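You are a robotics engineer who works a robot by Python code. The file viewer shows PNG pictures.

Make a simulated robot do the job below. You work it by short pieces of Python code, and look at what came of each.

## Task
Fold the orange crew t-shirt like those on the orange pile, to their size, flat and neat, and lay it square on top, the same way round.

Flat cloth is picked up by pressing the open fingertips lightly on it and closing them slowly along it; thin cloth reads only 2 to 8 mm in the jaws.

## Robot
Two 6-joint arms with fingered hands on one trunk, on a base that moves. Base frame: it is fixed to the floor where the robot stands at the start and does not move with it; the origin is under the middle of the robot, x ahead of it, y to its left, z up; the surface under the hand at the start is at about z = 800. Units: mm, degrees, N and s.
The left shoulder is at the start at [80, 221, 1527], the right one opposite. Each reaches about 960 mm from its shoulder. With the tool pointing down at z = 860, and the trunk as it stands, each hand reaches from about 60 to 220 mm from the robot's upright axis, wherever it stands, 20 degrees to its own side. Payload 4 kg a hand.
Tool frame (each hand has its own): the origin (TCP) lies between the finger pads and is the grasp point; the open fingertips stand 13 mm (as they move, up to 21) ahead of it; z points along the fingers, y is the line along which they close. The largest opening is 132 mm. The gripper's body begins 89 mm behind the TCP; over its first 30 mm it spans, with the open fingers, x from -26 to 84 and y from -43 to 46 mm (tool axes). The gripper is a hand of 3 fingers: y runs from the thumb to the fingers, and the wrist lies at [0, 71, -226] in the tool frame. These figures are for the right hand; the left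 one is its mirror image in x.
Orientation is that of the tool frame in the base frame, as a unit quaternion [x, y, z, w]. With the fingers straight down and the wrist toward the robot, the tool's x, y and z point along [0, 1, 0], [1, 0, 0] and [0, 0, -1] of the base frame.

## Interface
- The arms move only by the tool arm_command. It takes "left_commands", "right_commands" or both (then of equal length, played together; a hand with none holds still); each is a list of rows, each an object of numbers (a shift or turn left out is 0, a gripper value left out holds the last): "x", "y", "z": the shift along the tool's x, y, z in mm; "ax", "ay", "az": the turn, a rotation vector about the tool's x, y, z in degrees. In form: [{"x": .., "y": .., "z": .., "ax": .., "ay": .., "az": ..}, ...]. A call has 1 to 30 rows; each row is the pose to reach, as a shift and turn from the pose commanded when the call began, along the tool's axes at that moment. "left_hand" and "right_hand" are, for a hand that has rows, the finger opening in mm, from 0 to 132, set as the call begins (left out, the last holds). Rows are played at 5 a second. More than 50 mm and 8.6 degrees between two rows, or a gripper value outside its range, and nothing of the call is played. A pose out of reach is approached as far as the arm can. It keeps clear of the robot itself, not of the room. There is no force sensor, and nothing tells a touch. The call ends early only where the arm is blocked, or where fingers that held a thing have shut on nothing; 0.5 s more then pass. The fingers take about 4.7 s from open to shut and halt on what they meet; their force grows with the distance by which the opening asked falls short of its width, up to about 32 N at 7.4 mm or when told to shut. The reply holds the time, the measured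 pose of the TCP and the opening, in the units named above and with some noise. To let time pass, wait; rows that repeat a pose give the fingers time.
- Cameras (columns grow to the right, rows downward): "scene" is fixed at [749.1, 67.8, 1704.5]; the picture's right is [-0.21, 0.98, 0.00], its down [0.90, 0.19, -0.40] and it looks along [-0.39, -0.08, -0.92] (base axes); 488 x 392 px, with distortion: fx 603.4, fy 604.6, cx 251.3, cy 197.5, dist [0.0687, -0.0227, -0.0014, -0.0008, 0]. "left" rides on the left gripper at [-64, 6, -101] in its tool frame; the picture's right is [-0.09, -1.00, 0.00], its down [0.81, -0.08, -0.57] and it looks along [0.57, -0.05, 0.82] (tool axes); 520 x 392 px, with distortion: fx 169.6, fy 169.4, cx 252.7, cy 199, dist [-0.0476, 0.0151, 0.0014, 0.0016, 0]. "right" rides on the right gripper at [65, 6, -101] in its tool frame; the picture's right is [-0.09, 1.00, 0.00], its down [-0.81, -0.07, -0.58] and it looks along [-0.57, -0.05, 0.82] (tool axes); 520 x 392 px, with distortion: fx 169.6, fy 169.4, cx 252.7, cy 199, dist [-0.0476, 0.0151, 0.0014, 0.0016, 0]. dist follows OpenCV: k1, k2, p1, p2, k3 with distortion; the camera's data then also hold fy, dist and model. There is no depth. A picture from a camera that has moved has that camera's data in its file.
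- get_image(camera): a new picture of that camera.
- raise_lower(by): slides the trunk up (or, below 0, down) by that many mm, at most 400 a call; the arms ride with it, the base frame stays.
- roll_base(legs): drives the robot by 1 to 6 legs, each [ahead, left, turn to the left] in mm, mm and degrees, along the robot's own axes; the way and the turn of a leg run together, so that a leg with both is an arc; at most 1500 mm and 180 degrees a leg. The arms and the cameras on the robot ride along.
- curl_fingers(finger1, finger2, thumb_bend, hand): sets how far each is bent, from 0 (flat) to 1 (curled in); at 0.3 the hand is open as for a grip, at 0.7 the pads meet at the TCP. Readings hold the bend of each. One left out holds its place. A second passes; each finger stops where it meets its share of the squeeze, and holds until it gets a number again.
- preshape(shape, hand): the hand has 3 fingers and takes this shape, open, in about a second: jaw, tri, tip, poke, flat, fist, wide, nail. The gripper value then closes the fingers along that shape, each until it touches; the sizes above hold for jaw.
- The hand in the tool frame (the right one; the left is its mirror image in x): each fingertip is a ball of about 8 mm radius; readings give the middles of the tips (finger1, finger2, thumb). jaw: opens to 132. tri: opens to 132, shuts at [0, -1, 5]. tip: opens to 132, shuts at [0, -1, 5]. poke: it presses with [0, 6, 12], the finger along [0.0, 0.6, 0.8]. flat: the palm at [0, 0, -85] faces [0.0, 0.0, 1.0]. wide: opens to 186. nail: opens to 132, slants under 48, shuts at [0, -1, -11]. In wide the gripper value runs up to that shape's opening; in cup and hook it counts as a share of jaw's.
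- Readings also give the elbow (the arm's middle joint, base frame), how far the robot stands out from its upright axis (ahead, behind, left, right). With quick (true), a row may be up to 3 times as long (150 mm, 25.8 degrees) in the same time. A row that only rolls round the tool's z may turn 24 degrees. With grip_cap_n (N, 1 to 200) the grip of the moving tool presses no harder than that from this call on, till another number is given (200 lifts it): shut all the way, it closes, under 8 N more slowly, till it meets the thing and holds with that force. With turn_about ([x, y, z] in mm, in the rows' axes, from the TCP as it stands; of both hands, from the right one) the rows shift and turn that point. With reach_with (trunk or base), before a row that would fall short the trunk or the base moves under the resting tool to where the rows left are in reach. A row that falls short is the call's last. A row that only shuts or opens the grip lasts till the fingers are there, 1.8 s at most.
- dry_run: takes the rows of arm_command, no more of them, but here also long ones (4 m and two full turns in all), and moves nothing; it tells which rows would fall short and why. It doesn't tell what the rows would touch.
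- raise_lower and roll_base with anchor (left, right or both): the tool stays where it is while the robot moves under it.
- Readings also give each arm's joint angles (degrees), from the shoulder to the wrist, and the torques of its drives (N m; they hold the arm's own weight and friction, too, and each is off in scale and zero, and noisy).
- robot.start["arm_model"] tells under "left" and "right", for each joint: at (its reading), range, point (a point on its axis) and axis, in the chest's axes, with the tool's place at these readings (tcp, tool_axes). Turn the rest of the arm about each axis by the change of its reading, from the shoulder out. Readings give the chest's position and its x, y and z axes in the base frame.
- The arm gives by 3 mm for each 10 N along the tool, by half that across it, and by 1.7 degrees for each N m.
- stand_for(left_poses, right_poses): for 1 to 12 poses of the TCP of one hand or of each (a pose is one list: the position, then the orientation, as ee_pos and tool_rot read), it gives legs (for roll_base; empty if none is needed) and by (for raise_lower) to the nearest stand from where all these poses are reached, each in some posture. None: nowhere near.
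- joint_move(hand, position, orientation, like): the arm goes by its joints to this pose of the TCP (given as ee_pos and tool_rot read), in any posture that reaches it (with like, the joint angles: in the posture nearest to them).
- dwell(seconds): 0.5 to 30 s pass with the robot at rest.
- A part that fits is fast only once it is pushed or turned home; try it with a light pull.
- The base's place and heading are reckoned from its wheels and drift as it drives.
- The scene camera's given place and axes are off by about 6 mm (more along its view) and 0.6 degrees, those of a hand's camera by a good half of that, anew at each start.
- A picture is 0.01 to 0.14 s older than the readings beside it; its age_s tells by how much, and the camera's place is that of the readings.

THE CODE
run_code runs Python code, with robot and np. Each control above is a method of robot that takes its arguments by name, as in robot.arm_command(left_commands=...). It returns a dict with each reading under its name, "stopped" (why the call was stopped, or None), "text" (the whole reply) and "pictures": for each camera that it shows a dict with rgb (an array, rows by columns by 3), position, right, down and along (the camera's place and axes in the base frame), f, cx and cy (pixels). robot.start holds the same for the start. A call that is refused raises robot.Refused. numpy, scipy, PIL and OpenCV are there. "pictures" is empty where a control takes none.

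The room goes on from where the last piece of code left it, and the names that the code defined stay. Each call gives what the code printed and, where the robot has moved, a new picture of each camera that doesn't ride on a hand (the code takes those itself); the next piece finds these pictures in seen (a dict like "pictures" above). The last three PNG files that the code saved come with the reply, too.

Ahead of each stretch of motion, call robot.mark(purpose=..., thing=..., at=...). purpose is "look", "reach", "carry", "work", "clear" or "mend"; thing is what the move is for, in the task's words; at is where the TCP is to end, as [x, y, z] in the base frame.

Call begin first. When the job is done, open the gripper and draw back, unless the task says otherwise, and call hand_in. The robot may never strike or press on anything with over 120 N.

Request:
begin()

```text
The code runs in /workdir/runs/start0.
time: 0.0
left_ee_pos: [728.5, 221.1, 1062.1]
left_tool_rot: [0.685, 0.685, 0.175, 0.175]
left_finger_gap: 131.9
left_shape: jaw
left_bend: [0.3, 0.3, 0.3]
left_fingertips: [[-12.2, 74.0, 4.5], [12.0, 73.5, 4.5], [0.8, -75.5, 4.0]]
left_joint angles: [0.0, 37.1, 0.0, 67.0, 0.0, -115.2, 0.0]
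left_joint torques: [-0.55, 19.04, 0.16, 7.58, 0.04, 0.02, 0.13]
left_elbow: [336.0, 221.0, 1251.0]
right_ee_pos: [677.1, -85.3, 1060.7]
right_tool_rot: [0.708, 0.706, 0.001, -0.002]
right_finger_gap: 131.9
right_shape: jaw
right_bend: [0.3, 0.3, 0.3]
right_fingertips: [[12.2, 73.9, 5.0], [-12.1, 73.5, 5.5], [0.0, -74.4, 3.8]]
right_joint angles: [-11.4, 70.3, 0.0, 0.6, 8.0, -110.1, 11.5]
right_joint torques: [0.36, 24.72, -1.97, 6.5, -0.37, -0.88, 0.06]
right_elbow: [439.0, -148.0, 1437.0]
trunk travel left (down, up): [-780.0, 60.0]
robot x, y, heading: [3.7, 1.2, 0.2]
stands out: [810.0, 290.0, 290.0, 300.0]
chest position: [6.1, 0.6, 1527.2]
chest axes: [[1.0, 0.0, -0.004], [0.0, 1.0, -0.0004], [0.004, 0.0004, 1.0]]
at 0 s; pictures: scene
```

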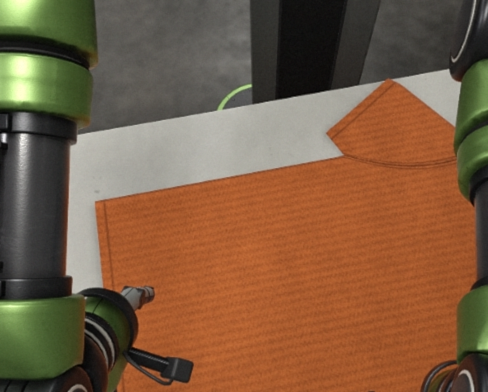

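```python
from PIL import Image
import cv2, json
print({k:(v if k not in('pictures',) else list(v)) for k,v in robot.start.items()})
pics={}
for c in ['scene','left','right']:
    r=robot.get_image(camera=c)
    p=r['pictures'][c]; pics[c]=p
    print(c,{k:v for k,v in p.items() if k!='rgb'})
    Image.fromarray(p['rgb']).resize((p['rgb'].shape[1]*2,p['rgb'].shape[0]*2),Image.LANCZOS).save(c+'.png')
```

```text
{'stopped': None, 'text': 'time: 0.0\nleft_ee_pos: [728.5, 221.1, 1062.1]\nleft_tool_rot: [0.685, 0.685, 0.175, 0.175]\nleft_finger_gap: 131.9\nleft_shape: jaw\nleft_bend: [0.3, 0.3, 0.3]\nleft_fingertips: [[-12.2, 74.0, 4.5], [12.0, 73.5, 4.5], [0.8, -75.5, 4.0]]\nleft_joint angles: [0.0, 37.1, 0.0, 67.0, 0.0, -115.2, 0.0]\nleft_joint torques: [-0.55, 19.04, 0.16, 7.58, 0.04, 0.02, 0.13]\nleft_elbow: [336.0, 221.0, 1251.0]\nright_ee_pos: [677.1, -85.3, 1060.7]\nright_tool_rot: [0.708, 0.706, 0.001, -0.002]\nright_finger_gap: 131.9\nright_shape: jaw\nright_bend: [0.3, 0.3, 0.3]\nright_fingertips: [[12.2, 73.9, 5.0], [-12.1, 73.5, 5.5], [0.0, -74.4, 3.8]]\nright_joint angles: [-11.4, 70.3, 0.0, 0.6, 8.0, -110.1, 11.5]\nright_joint torques: [0.36, 24.72, -1.97, 6.5, -0.37, -0.88, 0.06]\nright_elbow: [439.0, -148.0, 1437.0]\ntrunk travel left (down, up): [-780.0, 60.0]\nrobot x, y, heading: [3.7, 1.2, 0.2]\nstands out: [810.0, 290.0, 290.0, 300.0]\nchest position: [6.1, 0.6, 1527.2]\nchest axes: [[1.0, 0.0, -0.004], [0.0, 1.0, -0.0004], [0.004, 0.0004, 1.0]]', 'time': 0.0, 'left_ee_pos': [728.5, 221.1, 1062.1], 'left_tool_rot': [0.685, 0.685, 0.175, 0.175], 'left_finger_gap': 131.9, 'left_shape': 'jaw', 'left_bend': [0.3, 0.3, 0.3], 'left_fingertips': [[-12.2, 74.0, 4.5], [12.0, 73.5, 4.5], [0.8, -75.5, 4.0]], 'left_joint angles': [0.0, 37.1, 0.0, 67.0, 0.0, -115.2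, 0.0], 'left_joint torques': [-0.55, 19.04, 0.16, 7.58, 0.04, 0.02, 0.13], 'left_elbow': [336.0, 221.0, 1251.0], 'right_ee_pos': [677.1, -85.3, 1060.7], 'right_tool_rot': [0.708, 0.706, 0.001, -0.002], 'right_finger_gap': 131.9, 'right_shape': 'jaw', 'right_bend': [0.3, 0.3, 0.3], 'right_fingertips': [[12.2, 73.9, 5.0], [-12.1, 73.5, 5.5], [0.0, -74.4, 3.8]], 'right_joint angles': [-11.4, 70.3, 0.0, 0.6, 8.0, -110.1, 11.5], 'right_joint torques': [0.36, 24.72, -1.97, 6.5, -0.37, -0.88, 0.06], 'right_elbow': [439.0, -148.0, 1437.0], 'trunk travel left (down, up)': [-780.0, 60.0], 'robot x, y, heading': [3.7, 1.2, 0.2], 'stands out': [810.0, 290.0, 290.0, 300.0], 'chest position': [6.1, 0.6, 1527.2], 'chest axes': [[1.0, 0.0, -0.004], [0.0, 1.0, -0.0004], [0.004, 0.0004, 1.0]], 'pictures': ['scene', 'right', 'left'], 'arm_model': {'left': {'at': [-0.02, 37.06, 0.0, 66.96, 0.0, -115.17, -0.03], 'range': [[-107.0, 107.0], [-66.0, 124.0], [0.0, 0.0], [2.0, 147.0], [-164.0, 164.0], [-115.0, 115.0], [-172.0, 172.0]], 'point': [[73.5, 220.2, 104.1], [73.9, 220.2, 0.5], [142.0, 220.2, -89.0], [331.3, 220.2, -274.8], [446.7, 220.2, -284.7], [672.1, 220.1, -227.4], [658.8, 220.2, -296.1]], 'axis': [[-0.004, -0.0004, 1.0], [-0.0003, -1.0, -0.0004], [0.0, 0.0, 0.0], [-0.0003, -1.0, -0.0004], [-0.9692, 0.0004, -0.2461], [-0.0003, -1.0, -0.0005], [0.1896, -0.0005, 0.9819]], 'slides': [False, False, False, False, False, False, False], 'tcp': [719.9, 220.2, -459.0], 'tool_axes': [[0.0007, 1.0, 0.0004], [0.874, -0.0008, 0.4859], [0.4859, 0.0, -0.874]]}, 'right': {'at': [-11.45, 70.32, 0.0, 0.62, 7.98, -110.09, 11.53], 'range': [[-107.0, 107.0], [-66.0, 124.0], [0.0, 0.0], [2.0, 147.0], [-164.0, 164.0], [-115.0, 115.0], [-172.0, 172.0]], 'point': [[73.5, -221.5, 104.0], [73.9, -221.5, 0.3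], [177.9, -200.4, -37.1], [432.8, -148.8, -88.7], [522.4, -130.7, -160.0], [738.1, -87.0, -235.1], [693.4, -86.8, -288.9]], 'axis': [[0.004, 0.0004, -1.0], [0.1985, -0.9801, 0.0004], [0.0, 0.0, 0.0], [0.1985, -0.9801, 0.0004], [0.9277, 0.1878, -0.3228], [0.1527, -0.9796, -0.1311], [-0.6386, 0.0034, -0.7695]], 'slides': [False, False, False, False, False, False, False], 'tcp': [668.6, -86.2, -461.0], 'tool_axes': [[0.0012, 1.0, 0.0035], [1.0, -0.0012, 0.0054], [0.0054, 0.0035, -1.0]]}}}
scene {'position': array([ 749.1,   67.8, 1704.5]), 'right': array([-0.2098,  0.9778,  0.    ]), 'down': array([ 0.8955,  0.1921, -0.4015]), 'along': array([-0.3926, -0.0842, -0.9159]), 'f': 603.4, 'cx': 251.3, 'cy': 197.5, 'fy': 604.6, 'dist': array([ 0.0687, -0.0227, -0.0014, -0.0008,  0.    ]), 'model': 'radial', 'age_s': 0.097}
left {'position': array([ 685.2,  157.5, 1153.6]), 'right': array([-0.874 , -0.0914, -0.4772]), 'down': array([-0.3414,  0.8143,  0.4694]), 'along': array([ 0.3457,  0.5732, -0.7429]), 'f': 169.6, 'cx': 252.7, 'cy': 199.0, 'fy': 169.4, 'dist': array([-0.0476,  0.0151,  0.0014,  0.0016,  0.    ]), 'model': 'radial', 'age_s': 0.127}
right {'position': array([ 682.5,  -20.8, 1161.2]), 'right': array([ 0.9956, -0.0943, -0.0027]), 'down': array([-0.0758, -0.8169,  0.5719]), 'along': array([-0.0562, -0.5691, -0.8203]), 'f': 169.6, 'cx': 252.7, 'cy': 199.0, 'fy': 169.4, 'dist': array([-0.0476,  0.0151,  0.0014,  0.0016,  0.    ]), 'model': 'radial', 'age_s': 0.115}
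at 0 s; pictures: scene.png, left.png, right.png
```

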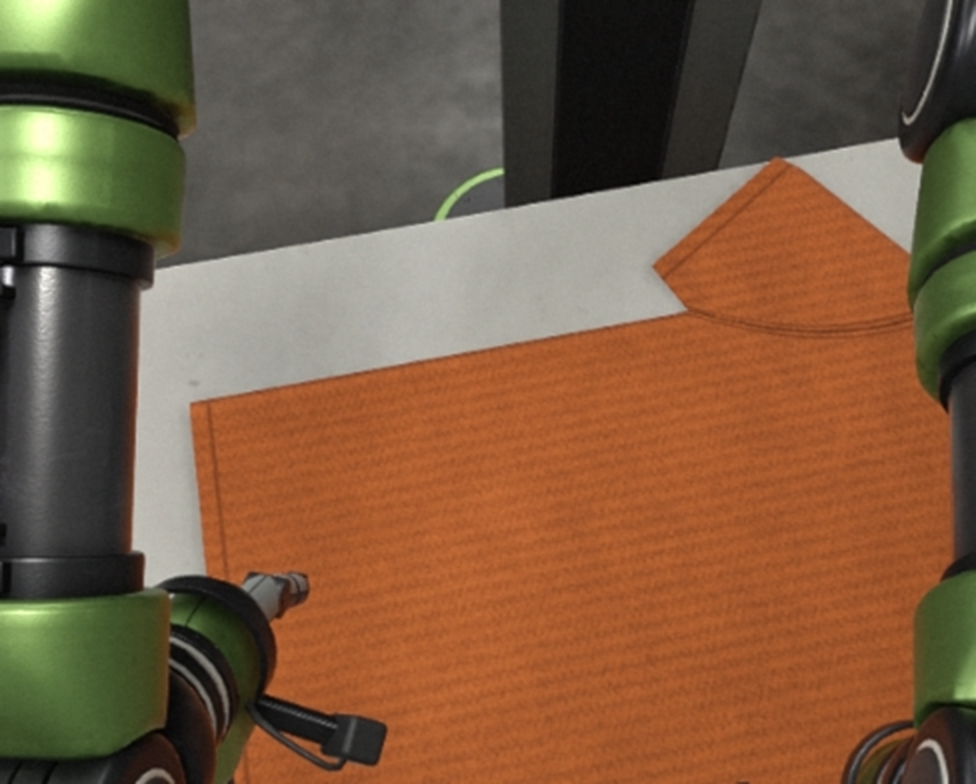

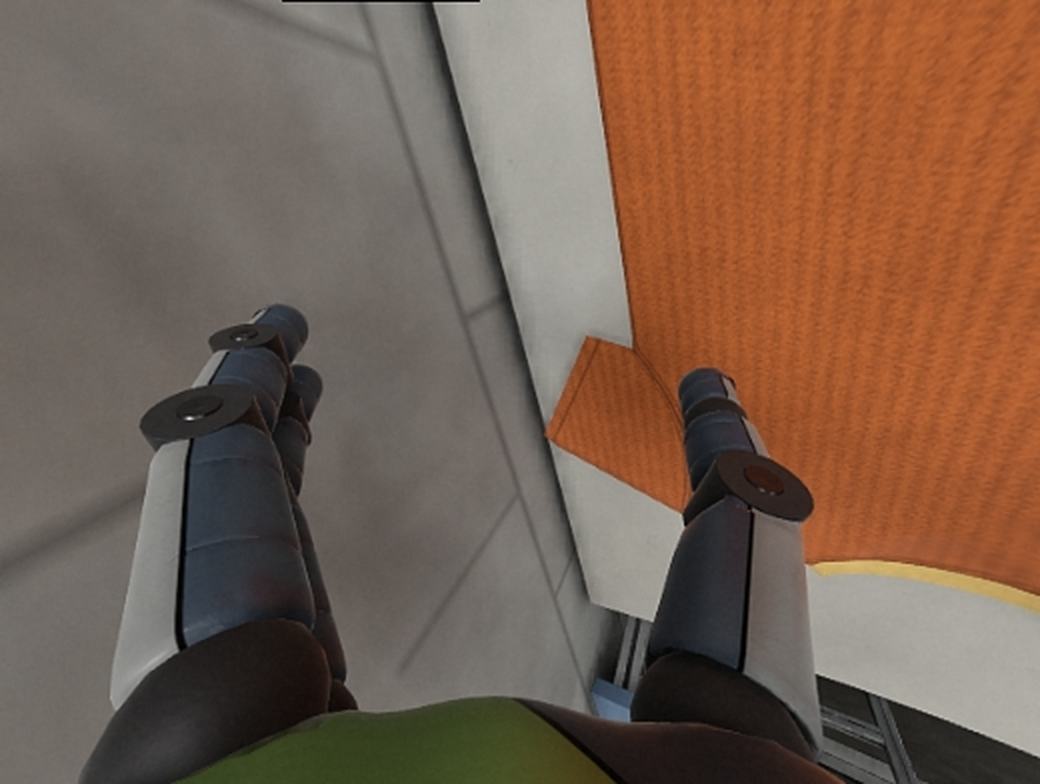

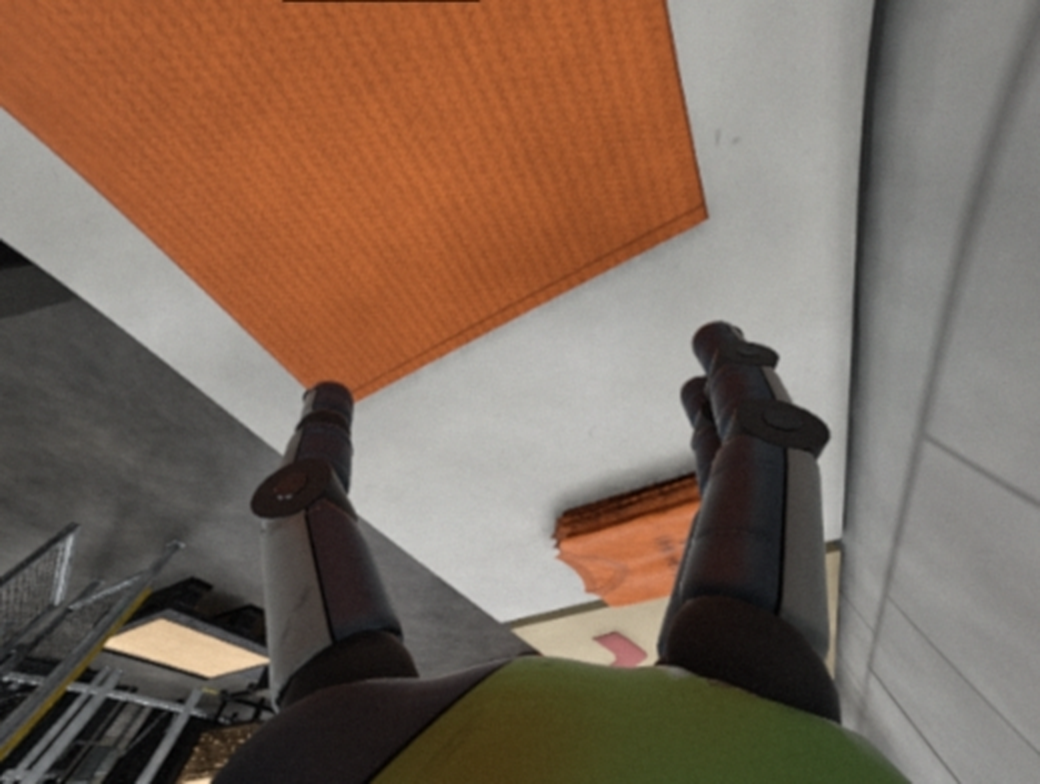

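```python
from scipy.spatial.transform import Rotation as Rot
from PIL import ImageDraw
def K(p): return np.array([[p['f'],0,p['cx']],[0,p.get('fy',p['f']),p['cy']],[0,0,1.]])
def Rm(p): return np.array([p['right'],p['down'],p['along']],float)
def proj(p,P):
    P=np.asarray(P,float); sh=P.shape[:-1]
    c=(P.reshape(-1,3)-p['position'])@Rm(p).T
    z=c[:,2]; x=c[:,0]/z; y=c[:,1]/z
    k1,k2,p1,p2,k3=p['dist']; r2=x*x+y*y
    d=1+k1*r2+k2*r2*r2+k3*r2**3
    xd=x*d+2*p1*x*y+p2*(r2+2*x*x); yd=y*d+p1*(r2+2*y*y)+2*p2*x*y
    u=p['f']*xd+p['cx']; v=p['fy']*yd+p['cy']
    bad=(z<=1)|(r2>(6 if p['f']<300 else 0.6))
    u[bad]=-1e4; v[bad]=-1e4
    return np.stack([u,v],-1).reshape(*sh,2)
def ray(p,uv):
    n=cv2.undistortPointsIter(np.array(uv,float).reshape(-1,1,2),K(p),np.array(p['dist'],float),None,None,(3,100,1e-9)).reshape(-1,2)
    d=np.c_[n,np.ones(len(n))]@Rm(p)
    return d/np.linalg.norm(d,axis=1,keepdims=True)
def unproj(p,uv,z=800):
    d=ray(p,uv); t=(z-p['position'][2])/d[:,2]
    return p['position']+d*t[:,None]
def ortho(p,xr=(200,1100),yr=(-900,700),z=800,s=0.7,grid=100,name=None):
    # picture: up = +x, left = +y
    xs=np.arange(xr[1],xr[0],-1/s); ys=np.arange(yr[1],yr[0],-1/s)
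    X,Y=np.meshgrid(xs,ys,indexing='ij')
    uv=proj(p,np.stack([X,Y,np.full_like(X,z)],-1)).astype(np.float32)
    im=cv2.remap(p['rgb'],uv[...,0],uv[...,1],cv2.INTER_CUBIC)
    I=Image.fromarray(im)
    if grid:
        d=ImageDraw.Draw(I,'RGBA')
        for x in range(int(np.ceil(xr[0]/grid)*grid),int(xr[1])+1,grid):
            r=(xr[1]-x)*s; d.line([(0,r),(I.width,r)],fill=(0,255,255,70)); d.text((2,r),str(x),fill=(0,255,0))
        for y in range(int(np.ceil(yr[0]/grid)*grid),int(yr[1])+1,grid):
            c=(yr[1]-y)*s; d.line([(c,0),(c,I.height)],fill=(0,255,255,70)); d.text((c+2,2),str(y),fill=(0,255,0))
    if name: I.save(name)
    return I
for c in pics: ortho(pics[c],xr=(100,1100),yr=(-1100,800),s=0.65,name='o_'+c+'.png')
print(unproj(pics['scene'],np.array([[191,403],[688,311],[653,267],[779,157],[160,267],[896,138]])/2-0.25))
print(unproj(pics['right'],np.array([[707,217],[357,400]])/2-0.25))
print(unproj(pics['left'],np.array([[634,348],[587,337],[547,436],[684,512],[812,565]])/2-0.25))
```

```text
[[ 421.14095764 -261.73222202  800.        ]
 [ 252.88406548  120.73507795  800.        ]
 [ 217.206784     85.07147713  800.        ]
 [  83.92817622  176.27455047  800.        ]
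 [ 306.17644953 -326.16951143  800.        ]
 [  43.02993374  275.29643221  800.        ]]
[[ 869.87714319  -76.98608144  800.        ]
 [ 462.08300459 -255.49935564  800.        ]]
[[708.28447167 305.4019705  800.        ]
 [759.5569305  308.53155008 800.        ]
 [780.58373275 465.53242659 800.        ]
 [586.02302489 495.60183122 800.        ]
 [447.39676898 492.7139757  800.        ]]
at 0 s; pictures: o_scene.png, o_left.png, o_right.png
```

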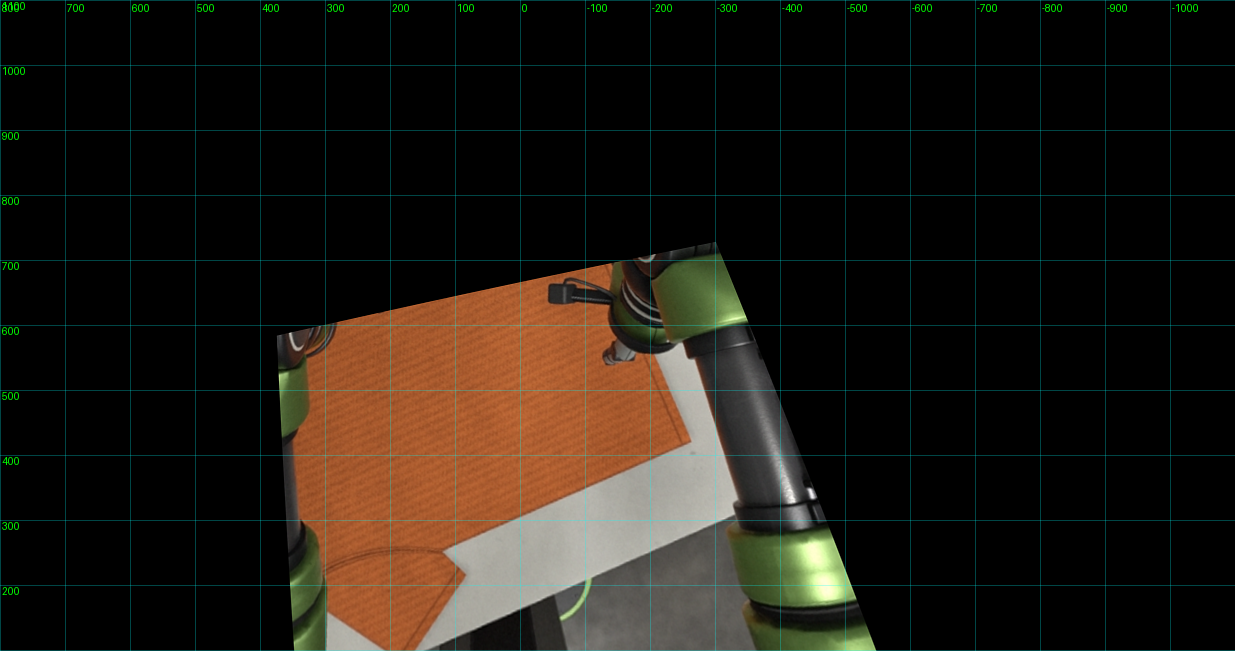

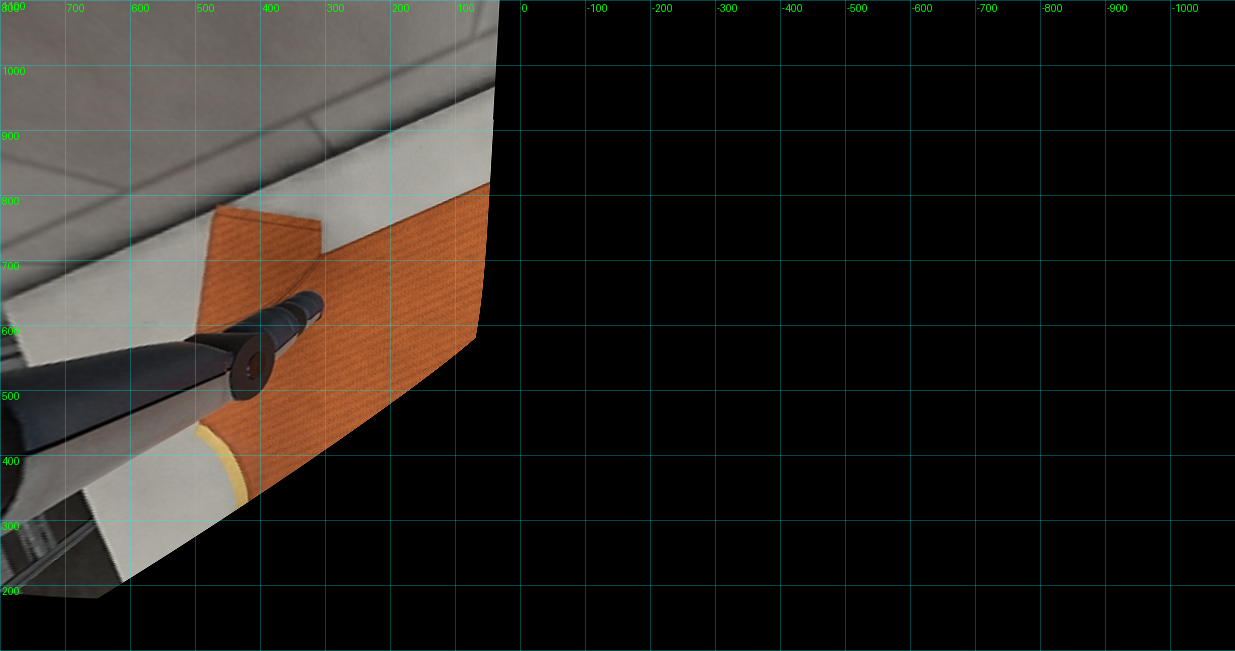

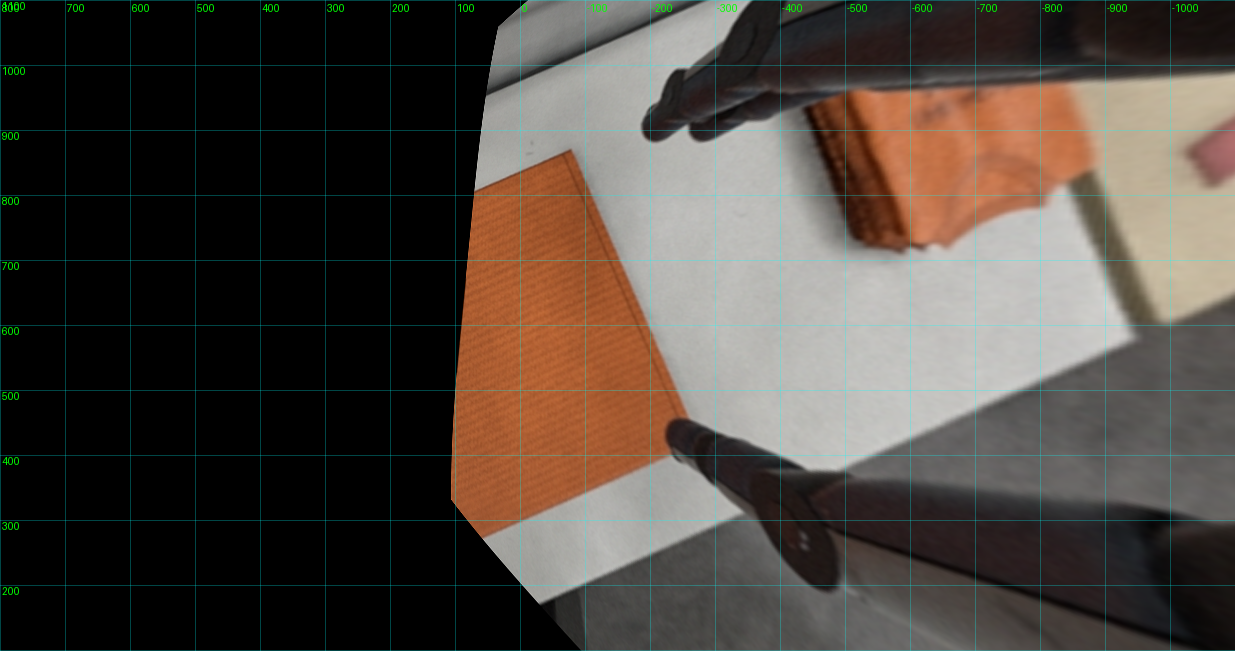

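```python
from scipy.optimize import least_squares
AM=robot.start['arm_model']
ACT=[0,1,3,4,5,6]
def rodr(a,t):
    c,s=np.cos(t),np.sin(t); x,y,z=a; Kx=np.array([[0,-z,y],[z,0,-x],[-y,x,0]])
    return np.eye(3)+s*Kx+(1-c)*Kx@Kx
MOD={}
for h in AM:
    m=AM[h]; ax=np.array(m['axis'],float); n=np.linalg.norm(ax,axis=1); n[n==0]=1
    U,_,Vt=np.linalg.svd(np.array(m['tool_axes']).T)
    MOD[h]=dict(at=np.array(m['at']),rng=np.array(m['range']),pt=np.array(m['point']),ax=ax/n[:,None],tcp=np.array(m['tcp']),R=U@Vt)
def fk(h,q,jac=False):
    m=MOD[h]; R=np.eye(3); t=np.zeros(3); pts=[]; axs=[]
    for i in ACT:
        pts.append(R@m['pt'][i]+t); axs.append(R@m['ax'][i])
        Ri=rodr(m['ax'][i],np.radians(q[i]-m['at'][i])); ti=m['pt'][i]-Ri@m['pt'][i]
        t=R@ti+t; R=R@Ri
    p=R@m['tcp']+t; Rt=R@m['R']
    if jac:
        pts=np.array(pts); axs=np.array(axs)
        return p,Rt,np.vstack([np.cross(axs,p-pts).T,axs.T*200]),pts
    return p,Rt
def ik(h,p,R,q0,it=60):
    m=MOD[h]; q=np.array(q0,float)
    for k in range(it):
        pp,RR,J,_=fk(h,q,True)
        e=np.r_[p-pp,Rot.from_matrix(R@RR.T).as_rotvec()*200]
        if np.linalg.norm(e)<0.05: break
        dq=np.degrees(np.linalg.solve(J.T@J+25*np.eye(6),J.T@e))
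        dq*=min(1,20/max(1e-9,np.abs(dq).max()))
        q[ACT]+=dq; q=np.clip(q,m['rng'][:,0],m['rng'][:,1])
    return q,np.linalg.norm(e)
def chest_of(r): return np.array(r['chest position']),np.array(r['chest axes']).T
def toChest(ch,p,R): return ch[1].T@(np.array(p)-ch[0]),ch[1].T@R
S=robot.start
ch=chest_of(S)
for h in ['left','right']:
    p,R=fk(h,S[h+'_joint angles']); print(ch[0]+ch[1]@p,S[h+'_ee_pos'])
    for q in ([0,0,0,0,0,0,0],[0,90,0,0,0,0,0]):
        p,R,J,pts=fk(h,q,True); print(np.round(pts),np.round(p),np.round(R,2))
TH=np.radians(23.0)
def uv(P): 
    P=np.asarray(P,float); c,s=np.cos(TH),np.sin(TH); o=P.copy()
    o[...,0]=c*P[...,0]+s*P[...,1]; o[...,1]=-s*P[...,0]+c*P[...,1]; return o
def xy(P):
    P=np.asarray(P,float); c,s=np.cos(TH),np.sin(TH); o=P.copy()
    o[...,0]=c*P[...,0]-s*P[...,1]; o[...,1]=s*P[...,0]+c*P[...,1]; return o
np.set_printoptions(precision=1,suppress=True,linewidth=160)
print(uv(unproj(pics['scene'],np.array([[191,403],[688,311],[653,267],[779,157],[160,267],[896,138]])/2-0.25)))
print(uv(unproj(pics['right'],np.array([[707,217],[357,400]])/2-0.25)))
print(uv(unproj(pics['left'],np.array([[634,348],[587,337],[547,436],[684,512],[812,565]])/2-0.25)))
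Image.fromarray(pics['right']['rgb'][220:340,240:430]).resize((190*6,120*6),Image.BICUBIC).save('z.png')
```

```text
[ 724.49455179  220.88885054 1065.92837639] [728.5, 221.1, 1062.1]
[[  74.  220.  104.]
 [  74.  220.    1.]
 [ 113.  220. -374.]
 [  76.  220. -484.]
 [  77.  220. -716.]
 [  77.  221. -786.]] [ 169.  221. -934.] [[-0.    0.76  0.65]
 [ 1.   -0.    0.  ]
 [ 0.    0.65 -0.76]]
[[ 74. 220. 104.]
 [ 74. 220.   1.]
 [449. 220.  40.]
 [558. 220.   2.]
 [791. 220.   3.]
 [861. 220.   4.]] [1009.  220.   95.] [[ 0.   -0.65  0.76]
 [ 1.   -0.   -0.  ]
 [ 0.    0.76  0.65]]
[ 672.63405797  -86.23856426 1063.28056411] [677.1, -85.3, 1060.7]
[[  74. -222.  104.]
 [  74. -221.    0.]
 [ 113. -221. -374.]
 [  76. -221. -484.]
 [  77. -221. -717.]
 [  77. -221. -787.]] [ 168. -221. -935.] [[ 0.    0.76  0.65]
 [ 1.   -0.    0.  ]
 [ 0.    0.65 -0.76]]
[[  74. -222.  104.]
 [  74. -221.    0.]
 [ 449. -221.   40.]
 [ 558. -221.    2.]
 [ 791. -221.    3.]
 [ 861. -221.    3.]] [1009. -222.   95.] [[-0.   -0.65  0.76]
 [ 1.   -0.   -0.  ]
 [ 0.    0.76  0.65]]
[[ 285.4 -405.5  800. ]
 [ 280.    12.3  800. ]
 [ 233.2   -6.6  800. ]
 [ 146.1  129.5  800. ]
 [ 154.4 -419.9  800. ]
 [ 147.2  236.6  800. ]]
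[[ 770.6 -410.8  800. ]
 [ 325.5 -415.7  800. ]]
[[771.3   4.4 800. ]
 [819.7 -12.8 800. ]
 [900.4 123.5 800. ]
 [733.1 227.2 800. ]
 [604.3 278.7 800. ]]
at 0 s; pictures: z.png
```

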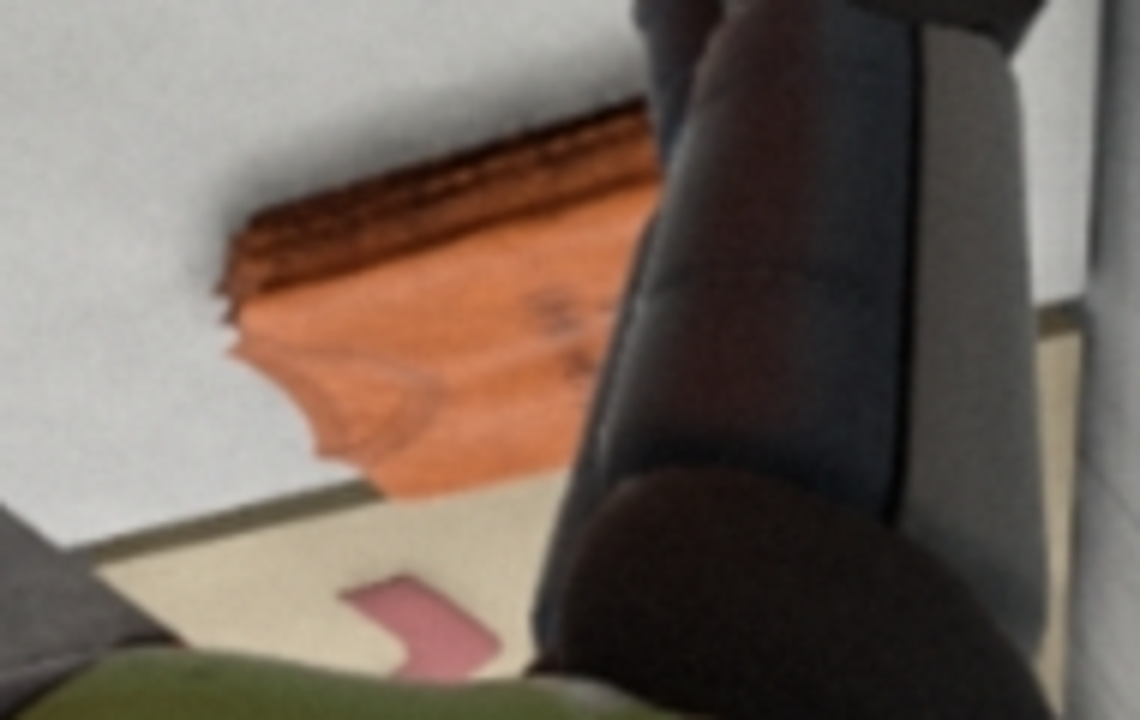

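```python
TH=np.radians(23.6)
def Rz(d): return Rot.from_euler('z',d,degrees=True).as_matrix()
R0=np.array([[0,1,0],[1,0,0],[0,0,-1.]]).T
def tool(yaw=0,tilt=0,tdir=None,frame='table'):
    # yaw: heading of tool y (thumb->fingers); tilt: fingertips lean toward heading tdir
    base=np.degrees(TH) if frame=='table' else 0
    R=Rz(base+yaw)@R0
    if tilt:
        a=np.radians(base+(yaw if tdir is None else tdir))
        R=Rot.from_rotvec(np.radians(tilt)*np.array([np.sin(a),-np.cos(a),0])).as_matrix()@R
    return R
CAM={}
for h in ['left','right']:
    Rt=Rot.from_quat(S[h+'_tool_rot']).as_matrix(); p=pics[h]
    CAM[h]=(Rt.T@(p['position']-np.array(S[h+'_ee_pos'])),Rm(p)@Rt)
def fakecam(h,p,R):
    c=dict(pics[h]); c['position']=np.array(p)+R@CAM[h][0]; A=CAM[h][1]@R.T
    c['right'],c['down'],c['along']=A; return c
pile=xy(np.array([[460,-750,845],[820,-750,845],[820,-1040,845],[460,-1040,845.]]))
I=Image.fromarray(pics['right']['rgb']).resize((1040,784)); d=ImageDraw.Draw(I)
for col,(az,r_,z,t) in zip(['red','green','blue','yellow'],[(-12,730,1100,25),(-18,730,1100,25),(-20,740,1080,28),(-22,760,1100,30)]):
    p=np.array([80+r_*np.cos(np.radians(az)),-221+r_*np.sin(np.radians(az)),z]); R=tool(az,t,frame='base')
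    q,e=ik('right',*toChest(ch,p,R),S['right_joint angles']); print(col,p,q,e)
    u_=proj(fakecam('right',p,R),pile)*2
    d.line([tuple(a) for a in np.r_[u_,u_[:1]]],fill=col,width=2)
I.save('z.png')
```

```text
red [ 794.  -372.8 1100. ] [ 10.1  88.6   0.    2.    1.7 115.    5. ] 768.6561244631133
green [ 774.3 -446.6 1100. ] [ 12.9  79.1   0.   22.    4.4 107.6  12.3] 779.8553070400695
blue [ 775.4 -474.1 1080. ] [ 13.5  88.1   0.    2.    7.7 115.   18.2] 786.3351460062895
yellow [ 784.7 -505.7 1100. ] [ 15.   80.6   0.   22.    8.4 107.7  18.8] 802.1553277439403
at 0 s; pictures: z.png
```

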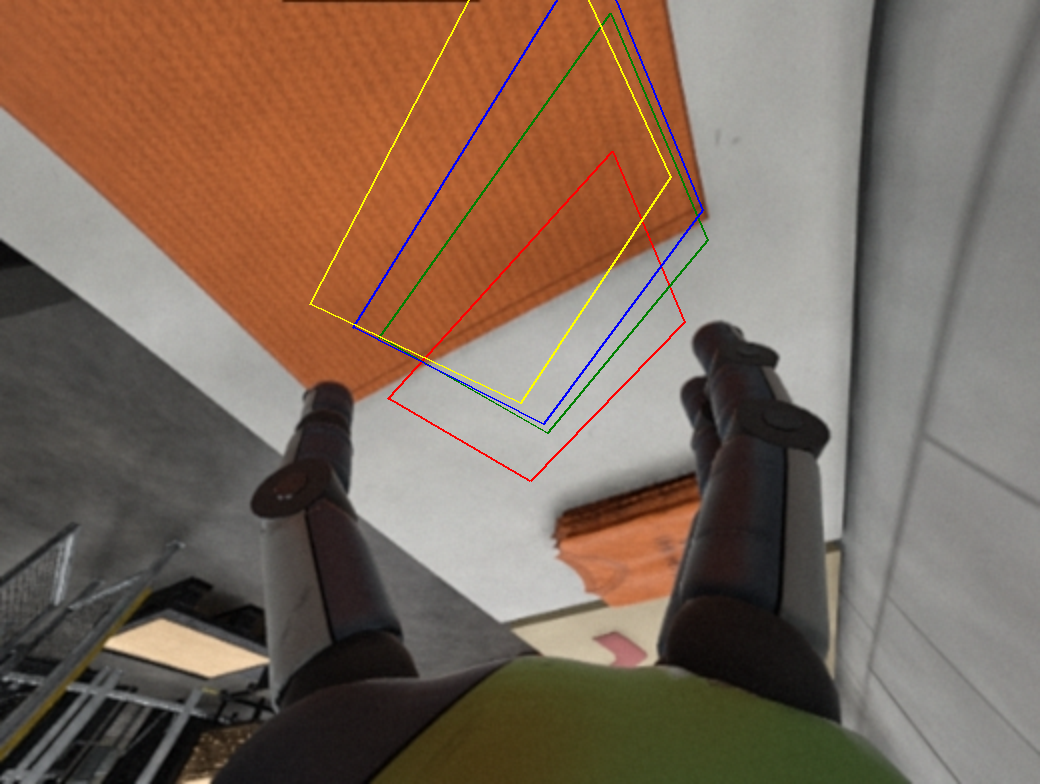

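```python
GEO={}
for h in ['left','right']:
    p,R,J,pts=fk(h,[0]*7,True); GEO[h]=dict(sh=pts[1],el=pts[2],wr=pts[4],w=R.T@(pts[4]-p),R=R,ax=(J[3:]/200).T); print(GEO[h]['w'],np.round(GEO[h]['ax'],2).tolist())
def wrap(a): return (a+180)%360-180
def ika(h,p,R):
    g=GEO[h]; W=p+R@g['w']-g['sh']; out=[]
    a=(g['el']-g['sh'])[[0,2]]; b=(g['wr']-g['el'])[[0,2]]; la,lb=np.linalg.norm(a),np.linalg.norm(b)
    a0=np.degrees(np.arctan2(a[0],-a[1])); b0=np.degrees(np.arctan2(b[0],-b[1]))
    D=np.linalg.norm(W)
    if D>la+lb: return [],D
    for sg in (1,-1):
        r=sg*np.hypot(W[0],W[1]); az=np.degrees(np.arctan2(sg*W[1],sg*W[0]))
        bend=np.degrees(np.arccos(np.clip((D*D-la*la-lb*lb)/(2*la*lb),-1,1)))
        ang=np.degrees(np.arctan2(r,-W[2])-np.arctan2(lb*np.sin(np.radians(bend)),la+lb*np.cos(np.radians(bend))))
        q1=az*np.sign(g['ax'][0][2]); q2=ang-a0; q4=bend+a0-b0
        Ra=Rz(az)@Rot.from_euler('y',-(q2+q4),degrees=True).as_matrix()
        E=Ra.T@R@g['R'].T
        e=Rot.from_matrix(E).as_euler('ZYZ',degrees=True)
        for e_ in (e,np.array([e[0]+180,-e[1],e[2]+180])):
            q=np.array([q1,q2,0,q4,wrap(e_[0])*np.sign(g['ax'][3][2]),-e_[1],wrap(e_[2])*np.sign(g['ax'][5][2])])
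            rg=MOD[h]['rng']; mar=np.minimum(q-rg[:,0],rg[:,1]-q)[ACT].min()
            out.append((mar,q))
    out.sort(key=lambda t:-t[0]); return out,D
def best(h,ch,p,R):
    o,D=ika(h,*toChest(ch,p,R))
    return (round(D),None) if not o else (round(D),round(o[0][0]),np.round(o[0][1]).astype(int).tolist())
for h in ['left','right']:
    print(best(h,ch,S[h+'_ee_pos'],Rot.from_quat(S[h+'_tool_rot']).as_matrix()),S[h+'_joint angles'])
for (az,r_,z,t) in [(-12,730,1100,25),(-14,680,1080,20),(-15,660,1060,20),(-18,660,1080,20)]:
    p=np.array([80+r_*np.cos(np.radians(az)),-221+r_*np.sin(np.radians(az)),z]); R=tool(az,t,frame='base')
    print(p,best('right',ch,p,R), proj(fakecam('right',p,R),pile).round().tolist())
```

```text
[  -0.    70.8 -225.6] [[-0.0, -0.0, 1.0], [0.0, -1.0, -0.0], [0.0, -1.0, -0.0], [-0.0, -0.0, 1.0], [-0.0, -1.0, -0.0], [-0.0, -0.0, 1.0]]
[   0.1   70.7 -225.5] [[0.0, 0.0, -1.0], [-0.0, -1.0, -0.0], [-0.0, -1.0, -0.0], [0.0, 0.0, -1.0], [-0.0, -1.0, -0.0], [0.0, 0.0, -1.0]]
(646, 1, [0, 38, 0, 65, 0, -114, 0]) [0.0, 37.1, 0.0, 67.0, 0.0, -115.2, 0.0]
(723, None) [-11.4, 70.3, 0.0, 0.6, 8.0, -110.1, 11.5]
[ 794.  -372.8 1100. ] (725, None) [[194.0, 199.0], [306.0, 76.0], [342.0, 161.0], [265.0, 241.0]]
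[ 739.8 -385.5 1080. ] (702, 2, [14, 54, 0, 39, 0, -113, 0]) [[227.0, 185.0], [351.0, 50.0], [381.0, 149.0], [293.0, 232.0]]
[ 717.5 -391.8 1060. ] (689, 0, [15, 48, 0, 46, 0, -115, 0]) [[238.0, 181.0], [371.0, 35.0], [395.0, 143.0], [303.0, 231.0]]
[ 707.7 -425.  1080. ] (683, -3, [18, 48, 0, 50, 0, -118, 0]) [[235.0, 162.0], [367.0, -3.0], [398.0, 119.0], [305.0, 214.0]]
at 0 s; pictures: none, as the robot has not moved
```

```python
from scipy.spatial.transform import Slerp
from scipy.interpolate import PchipInterpolator, CubicSpline
LOG=[]; PIC={}
def pose(r,h): return np.array(r[h+'_ee_pos'],float),Rot.from_quat(r[h+'_tool_rot']).as_matrix()
def meas(n=4):
    rs=[robot.get_image(camera='scene') for _ in range(n)]
    o={h:(np.mean([pose(r,h)[0] for r in rs],0),Rot.from_quat([r[h+'_tool_rot'] for r in rs]).mean().as_matrix()) for h in('left','right')}
    return o,rs[-1]
cmd,last=meas()
def rows_for(h,ps):
    p0,R_=cmd[h]; out=[]
    for p,R in ps:
        d=R_.T@(np.array(p)-p0); a=Rot.from_matrix(R_.T@R).as_rotvec(degrees=True)
        out.append(dict(zip(['x','y','z','ax','ay','az'],[round(float(x),3) for x in np.r_[d,a]])))
    return out
def brief(r):
    print('t',r['time'],'stopped',r['stopped'],'base',r['robot x, y, heading'],'chest',r['chest position'])
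    for h in('left','right'):
        p,R=pose(r,h)
        print(' ',h,'uvz',uv(p),'err',uv(p-cmd[h][0]),'%.1fdeg'%np.degrees(Rot.from_matrix(R@cmd[h][1].T).magnitude()),'gap',r[h+'_finger_gap'],'tips',r[h+'_fingertips'],'q',r[h+'_joint angles'],'tq',r[h+'_joint torques'])
def go(L=None,R=None,lh=None,rh=None,quiet=False,**kw):
    global last
    a=dict(kw)
    if L is not None: a['left_commands']=rows_for('left',L)
    if R is not None: a['right_commands']=rows_for('right',R)
    if lh is not None: a['left_hand']=lh
    if rh is not None: a['right_hand']=rh
    r=robot.arm_command(**a); last=r; LOG.append(r)
    if L is not None: cmd['left']=(np.array(L[-1][0],float),L[-1][1])
    if R is not None: cmd['right']=(np.array(R[-1][0],float),R[-1][1])
    if not quiet or r['stopped']: brief(r)
    ex=[l for l in r['text'].split('\n') if not l.startswith(('left_','right_','time','trunk t','robot x','stands','chest'))]
    if ex: print(ex)
    return r
def ease(n,k=0.6):
    t=np.arange(1,n+1)/n; return (1-k)*t+k*(t*t*(3-2*t))
def line(a,b,n,k=0.6):
    s=Slerp([0,1],Rot.from_matrix([a[1],b[1]]))
    return [(a[0]+(np.array(b[0])-a[0])*t,s(min(t,1)).as_matrix()) for t in ease(n,k)]
def steps(h,ps):
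    ps=[cmd[h]]+list(ps)
    return max(np.linalg.norm(b[0]-a[0]) for a,b in zip(ps,ps[1:])),max(np.degrees(Rot.from_matrix(b[1]@a[1].T).magnitude()) for a,b in zip(ps,ps[1:]))
def snap(c,key=None,save=True):
    p=robot.get_image(camera=c)['pictures'][c]
    if key: PIC[key]=p
    if save: Image.fromarray(p['rgb']).resize((p['rgb'].shape[1]*2,p['rgb'].shape[0]*2),Image.BICUBIC).save(c+'.png')
    return p
def snapavg(c,key=None,n=4,save=True):
    ps=[robot.get_image(camera=c)['pictures'][c] for _ in range(n)]
    p=dict(ps[-1]); p['rgb']=np.mean([q['rgb'] for q in ps],0).round().astype(np.uint8)
    for k in('position','right','down','along'): p[k]=np.mean([q[k] for q in ps],0)
    if key: PIC[key]=p
    if save: Image.fromarray(p['rgb']).resize((p['rgb'].shape[1]*2,p['rgb'].shape[0]*2),Image.BICUBIC).save(c+'.png')
    return p
for c in pics: snapavg(c,c+'0',save=False)
tgt=(np.array([735,-410,1095.]),tool(-8,24,-16,frame='base'))
print(proj(fakecam('right',*tgt),pile).round().tolist())
P=line(cmd['right'],tgt,10); print(steps('right',P))
for p,R in P: print(best('right',ch,p,R))
print(robot.dry_run(right_commands=rows_for('right',P))['text'])
```

```text
Traceback (most recent call last):
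  File "code6", line 10, in <module>
    cmd,last=meas()
             ~~~~^^
  File "code6", line 8, in meas
    o={h:(np.mean([pose(r,h)[0] for r in rs],0),Rot.from_quat([r[h+'_tool_rot'] for r in rs]).mean().as_matrix()) for h in('left','right')}
                   ~~~~^^^^^
  File "code6", line 5, in pose
    def pose(r,h): return np.array(r[h+'_ee_pos'],float),Rot.from_quat(r[h+'_tool_rot']).as_matrix()
                                   ~^^^^^^^^^^^^^
KeyError: 'left_ee_pos'
at 0 s; pictures: none, as the robot has not moved
```

```python
r=robot.get_image(camera='right'); print({k:v for k,v in r.items() if k!='pictures'})
print([robot.get_image(camera='right')['pictures']['right']['position'] for _ in range(3)])
print([m for m in dir(robot) if not m.startswith('_')])
```

```text
{'stopped': None, 'text': 'taken', 'taken': ''}
[array([ 682.5,  -20.8, 1161.2]), array([ 682.5,  -20.8, 1161.2]), array([ 682.5,  -20.8, 1161.2])]
['Refused', 'start']
at 0 s; pictures: none, as the robot has not moved
```

```python
cmd={h:pose(S,h) for h in('left','right')}; last=S
def rows_for(h,ps):
    p0,R_=cmd[h]; out=[]
    for p,R in ps:
        d=R_.T@(np.array(p)-p0); a=Rot.from_matrix(R_.T@R).as_rotvec(degrees=True)
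        out.append(dict(zip(['x','y','z','ax','ay','az'],[round(float(x),3) for x in np.r_[d,a]])))
    return out
def brief(r):
    print('t',r['time'],'stopped',r['stopped'],'base',r['robot x, y, heading'],'chest',r['chest position'])
    for h in('left','right'):
        p,R=pose(r,h)
        print(' ',h,'uvz',uv(p),'err',uv(p-cmd[h][0]),'%.1fdeg'%np.degrees(Rot.from_matrix(R@cmd[h][1].T).magnitude()),'gap',r[h+'_finger_gap'],'tips',r[h+'_fingertips'],'q',r[h+'_joint angles'],'tq',r[h+'_joint torques'])
def extra(r):
    ex=[l for l in r['text'].split('\n') if not l.startswith(('left_','right_','time','trunk t','robot x','stands','chest'))]
    if ex: print(ex)
def go(L=None,R=None,lh=None,rh=None,quiet=False,**kw):
    global last
    a=dict(kw)
    if L is not None: a['left_commands']=rows_for('left',L)
    if R is not None: a['right_commands']=rows_for('right',R)
    if lh is not None: a['left_hand']=lh
    if rh is not None: a['right_hand']=rh
    r=robot.arm_command(**a); last=r; LOG.append(r)
    if L is not None: cmd['left']=(np.array(L[-1][0],float),L[-1][1])
    if R is not None: cmd['right']=(np.array(R[-1][0],float),R[-1][1])
    if not quiet or r['stopped']: brief(r)
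    extra(r)
    return r
def ease(n,k=0.6):
    t=np.arange(1,n+1)/n; return (1-k)*t+k*(t*t*(3-2*t))
def line(a,b,n,k=0.6):
    s=Slerp([0,1],Rot.from_matrix([a[1],b[1]]))
    return [(a[0]+(np.array(b[0])-a[0])*t,s(min(t,1)).as_matrix()) for t in ease(n,k)]
def steps(h,ps):
    ps=[cmd[h]]+list(ps)
    return round(max(np.linalg.norm(b[0]-a[0]) for a,b in zip(ps,ps[1:])),1),round(max(np.degrees(Rot.from_matrix(b[1]@a[1].T).magnitude()) for a,b in zip(ps,ps[1:])),1)
def snapavg(c,key=None,n=4,save=True):
    ps=[robot.get_image(camera=c)['pictures'][c] for _ in range(n)]
    p=dict(ps[-1]); p['rgb']=np.mean([q['rgb'] for q in ps],0).round().astype(np.uint8)
    if key: PIC[key]=p
    if save: Image.fromarray(p['rgb']).resize((p['rgb'].shape[1]*2,p['rgb'].shape[0]*2),Image.BICUBIC).save(c+'.png')
    return p
for c in pics: snapavg(c,c+'0',save=False)
tgt=(np.array([735,-410,1095.]),tool(-8,24,-16,frame='base'))
print(proj(fakecam('right',*tgt),pile).round().tolist())
P=line(cmd['right'],tgt,10); print(steps('right',P))
for p,R in P: print(best('right',ch,p,R))
print(robot.dry_run(right_commands=rows_for('right',P))['text'])
```

```text
[[209.0, 168.0], [338.0, 46.0], [358.0, 147.0], [273.0, 223.0]]
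(np.float64(42.7), np.float64(3.3))
(717, -7, [-10, 59, 0, 25, 8, -122, 12])
(708, -10, [-8, 55, 0, 34, 6, -125, 11])
(699, -11, [-5, 52, 0, 40, 4, -126, 9])
(691, -11, [-2, 50, 0, 45, 2, -126, 6])
(685, -11, [2, 48, 0, 49, -1, -126, 3])
(681, -9, [5, 48, 0, 51, -3, -124, 0])
(679, -6, [9, 48, 0, 51, -4, -121, -3])
(680, -4, [11, 48, 0, 51, -5, -119, -5])
(682, -1, [14, 49, 0, 50, -5, -116, -7])
(683, 0, [15, 50, 0, 49, -5, -115, -8])
right hand would fall short: row 1, 2, 3, 4, 5, 6, 7, 8, 9, 10 (row 1: joint 3 at its end (1 is at the shoulder); short by 10.0 mm and 1.0 degrees; the last pose is in reach with the trunk moved by 50.0 mm; with reach_with the robot looks for a place from which the rows are in reach)
right fingertips at the last pose, as now bent (base frame): [[803.0, -408.0, 1122.0], [799.0, -432.0, 1123.0], [665.0, -403.0, 1063.0]]
at 0 s; pictures: scene
```

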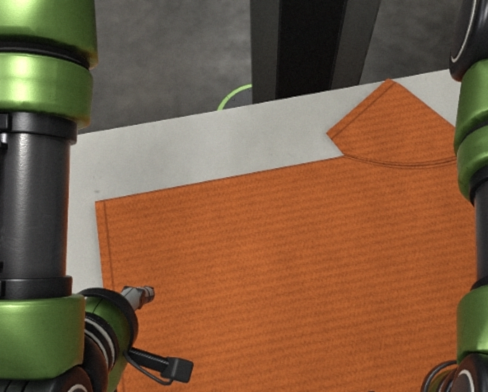

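```python
def sync(r,hs=('left','right')):
    global last
    last=r; LOG.append(r)
    for h in hs: cmd[h]=pose(r,h)
def jm(h,p,R,like=None):
    kw={} if like is None else dict(like=[float(x) for x in like])
    r=robot.joint_move(hand=h,position=[float(x) for x in p],orientation=Rot.from_matrix(R).as_quat().tolist(),**kw)
    global last
    last=r; LOG.append(r); cmd[h]=(np.array(p,float),R); brief(r); extra(r); return r
tgt=(np.array([748,-412,1095.]),tool(-8,28,-16,frame='base'))
b=best('right',ch,*tgt); print(b, proj(fakecam('right',*tgt),pile).round().tolist())
robot.mark(purpose='look',thing='orange pile',at=tgt[0].tolist())
r=jm('right',*tgt,like=b[2])
p=snapavg('right','pile1')
snapavg('scene','scene1',save=False)
def orthoT(p,ur=(100,950),vr=(-1150,500),z=800,s=0.7,grid=100,name=None):
    us=np.arange(ur[1],ur[0],-1/s); vs=np.arange(vr[1],vr[0],-1/s)
    X,Y=np.meshgrid(us,vs,indexing='ij')
    q=proj(p,xy(np.stack([X,Y,np.full_like(X,z)],-1))).astype(np.float32)
    I=Image.fromarray(cv2.remap(p['rgb'],q[...,0],q[...,1],cv2.INTER_CUBIC))
    if grid:
        d=ImageDraw.Draw(I,'RGBA')
        for x in range(int(np.ceil(ur[0]/grid)*grid),int(ur[1])+1,grid):
            r=(ur[1]-x)*s; d.line([(0,r),(I.width,r)],fill=(0,255,255,70)); d.text((2,r),str(x),fill=(0,90,255))
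        for y in range(int(np.ceil(vr[0]/grid)*grid),int(vr[1])+1,grid):
            c=(vr[1]-y)*s; d.line([(c,0),(c,I.height)],fill=(0,255,255,70)); d.text((c+2,2),str(y),fill=(0,90,255))
    if name: I.save(name)
    return I
orthoT(p,ur=(350,950),vr=(-1150,-600),z=845,s=1.6,grid=50,name='o.png')
```

```text
(681, 4, [15, 49, 0, 51, -5, -111, -7]) [[195.0, 171.0], [320.0, 46.0], [342.0, 146.0], [262.0, 224.0]]
t 2.9 stopped None base [3.7, 1.2, 0.2] chest [5.9, -0.7, 1527.1]
  left uvz [ 755.2  -89.6 1062.1] err [-0.9 -0.6  0. ] 0.2deg gap 131.9 tips [[-12.2, 74.0, 4.5], [12.0, 73.5, 4.5], [0.8, -75.5, 4.0]] q [0.0, 37.0, 0.0, 67.0, 0.0, -115.2, 0.0] tq [-0.21, 19.01, 0.39, 7.3, 0.03, 0.0, 0.12]
  right uvz [ 520.4 -677.2 1094.7] err [-0.1 -0.2 -0.3] 0.3deg gap 131.9 tips [[12.2, 73.9, 5.0], [-12.1, 73.5, 5.5], [0.0, -74.4, 3.8]] q [15.2, 47.9, 0.0, 52.7, -5.3, -112.4, -7.2] tq [0.26, 22.51, -1.66, 7.85, -0.57, -0.53, 0.05]
at 3 s; pictures: scene, right.png, o.png
```

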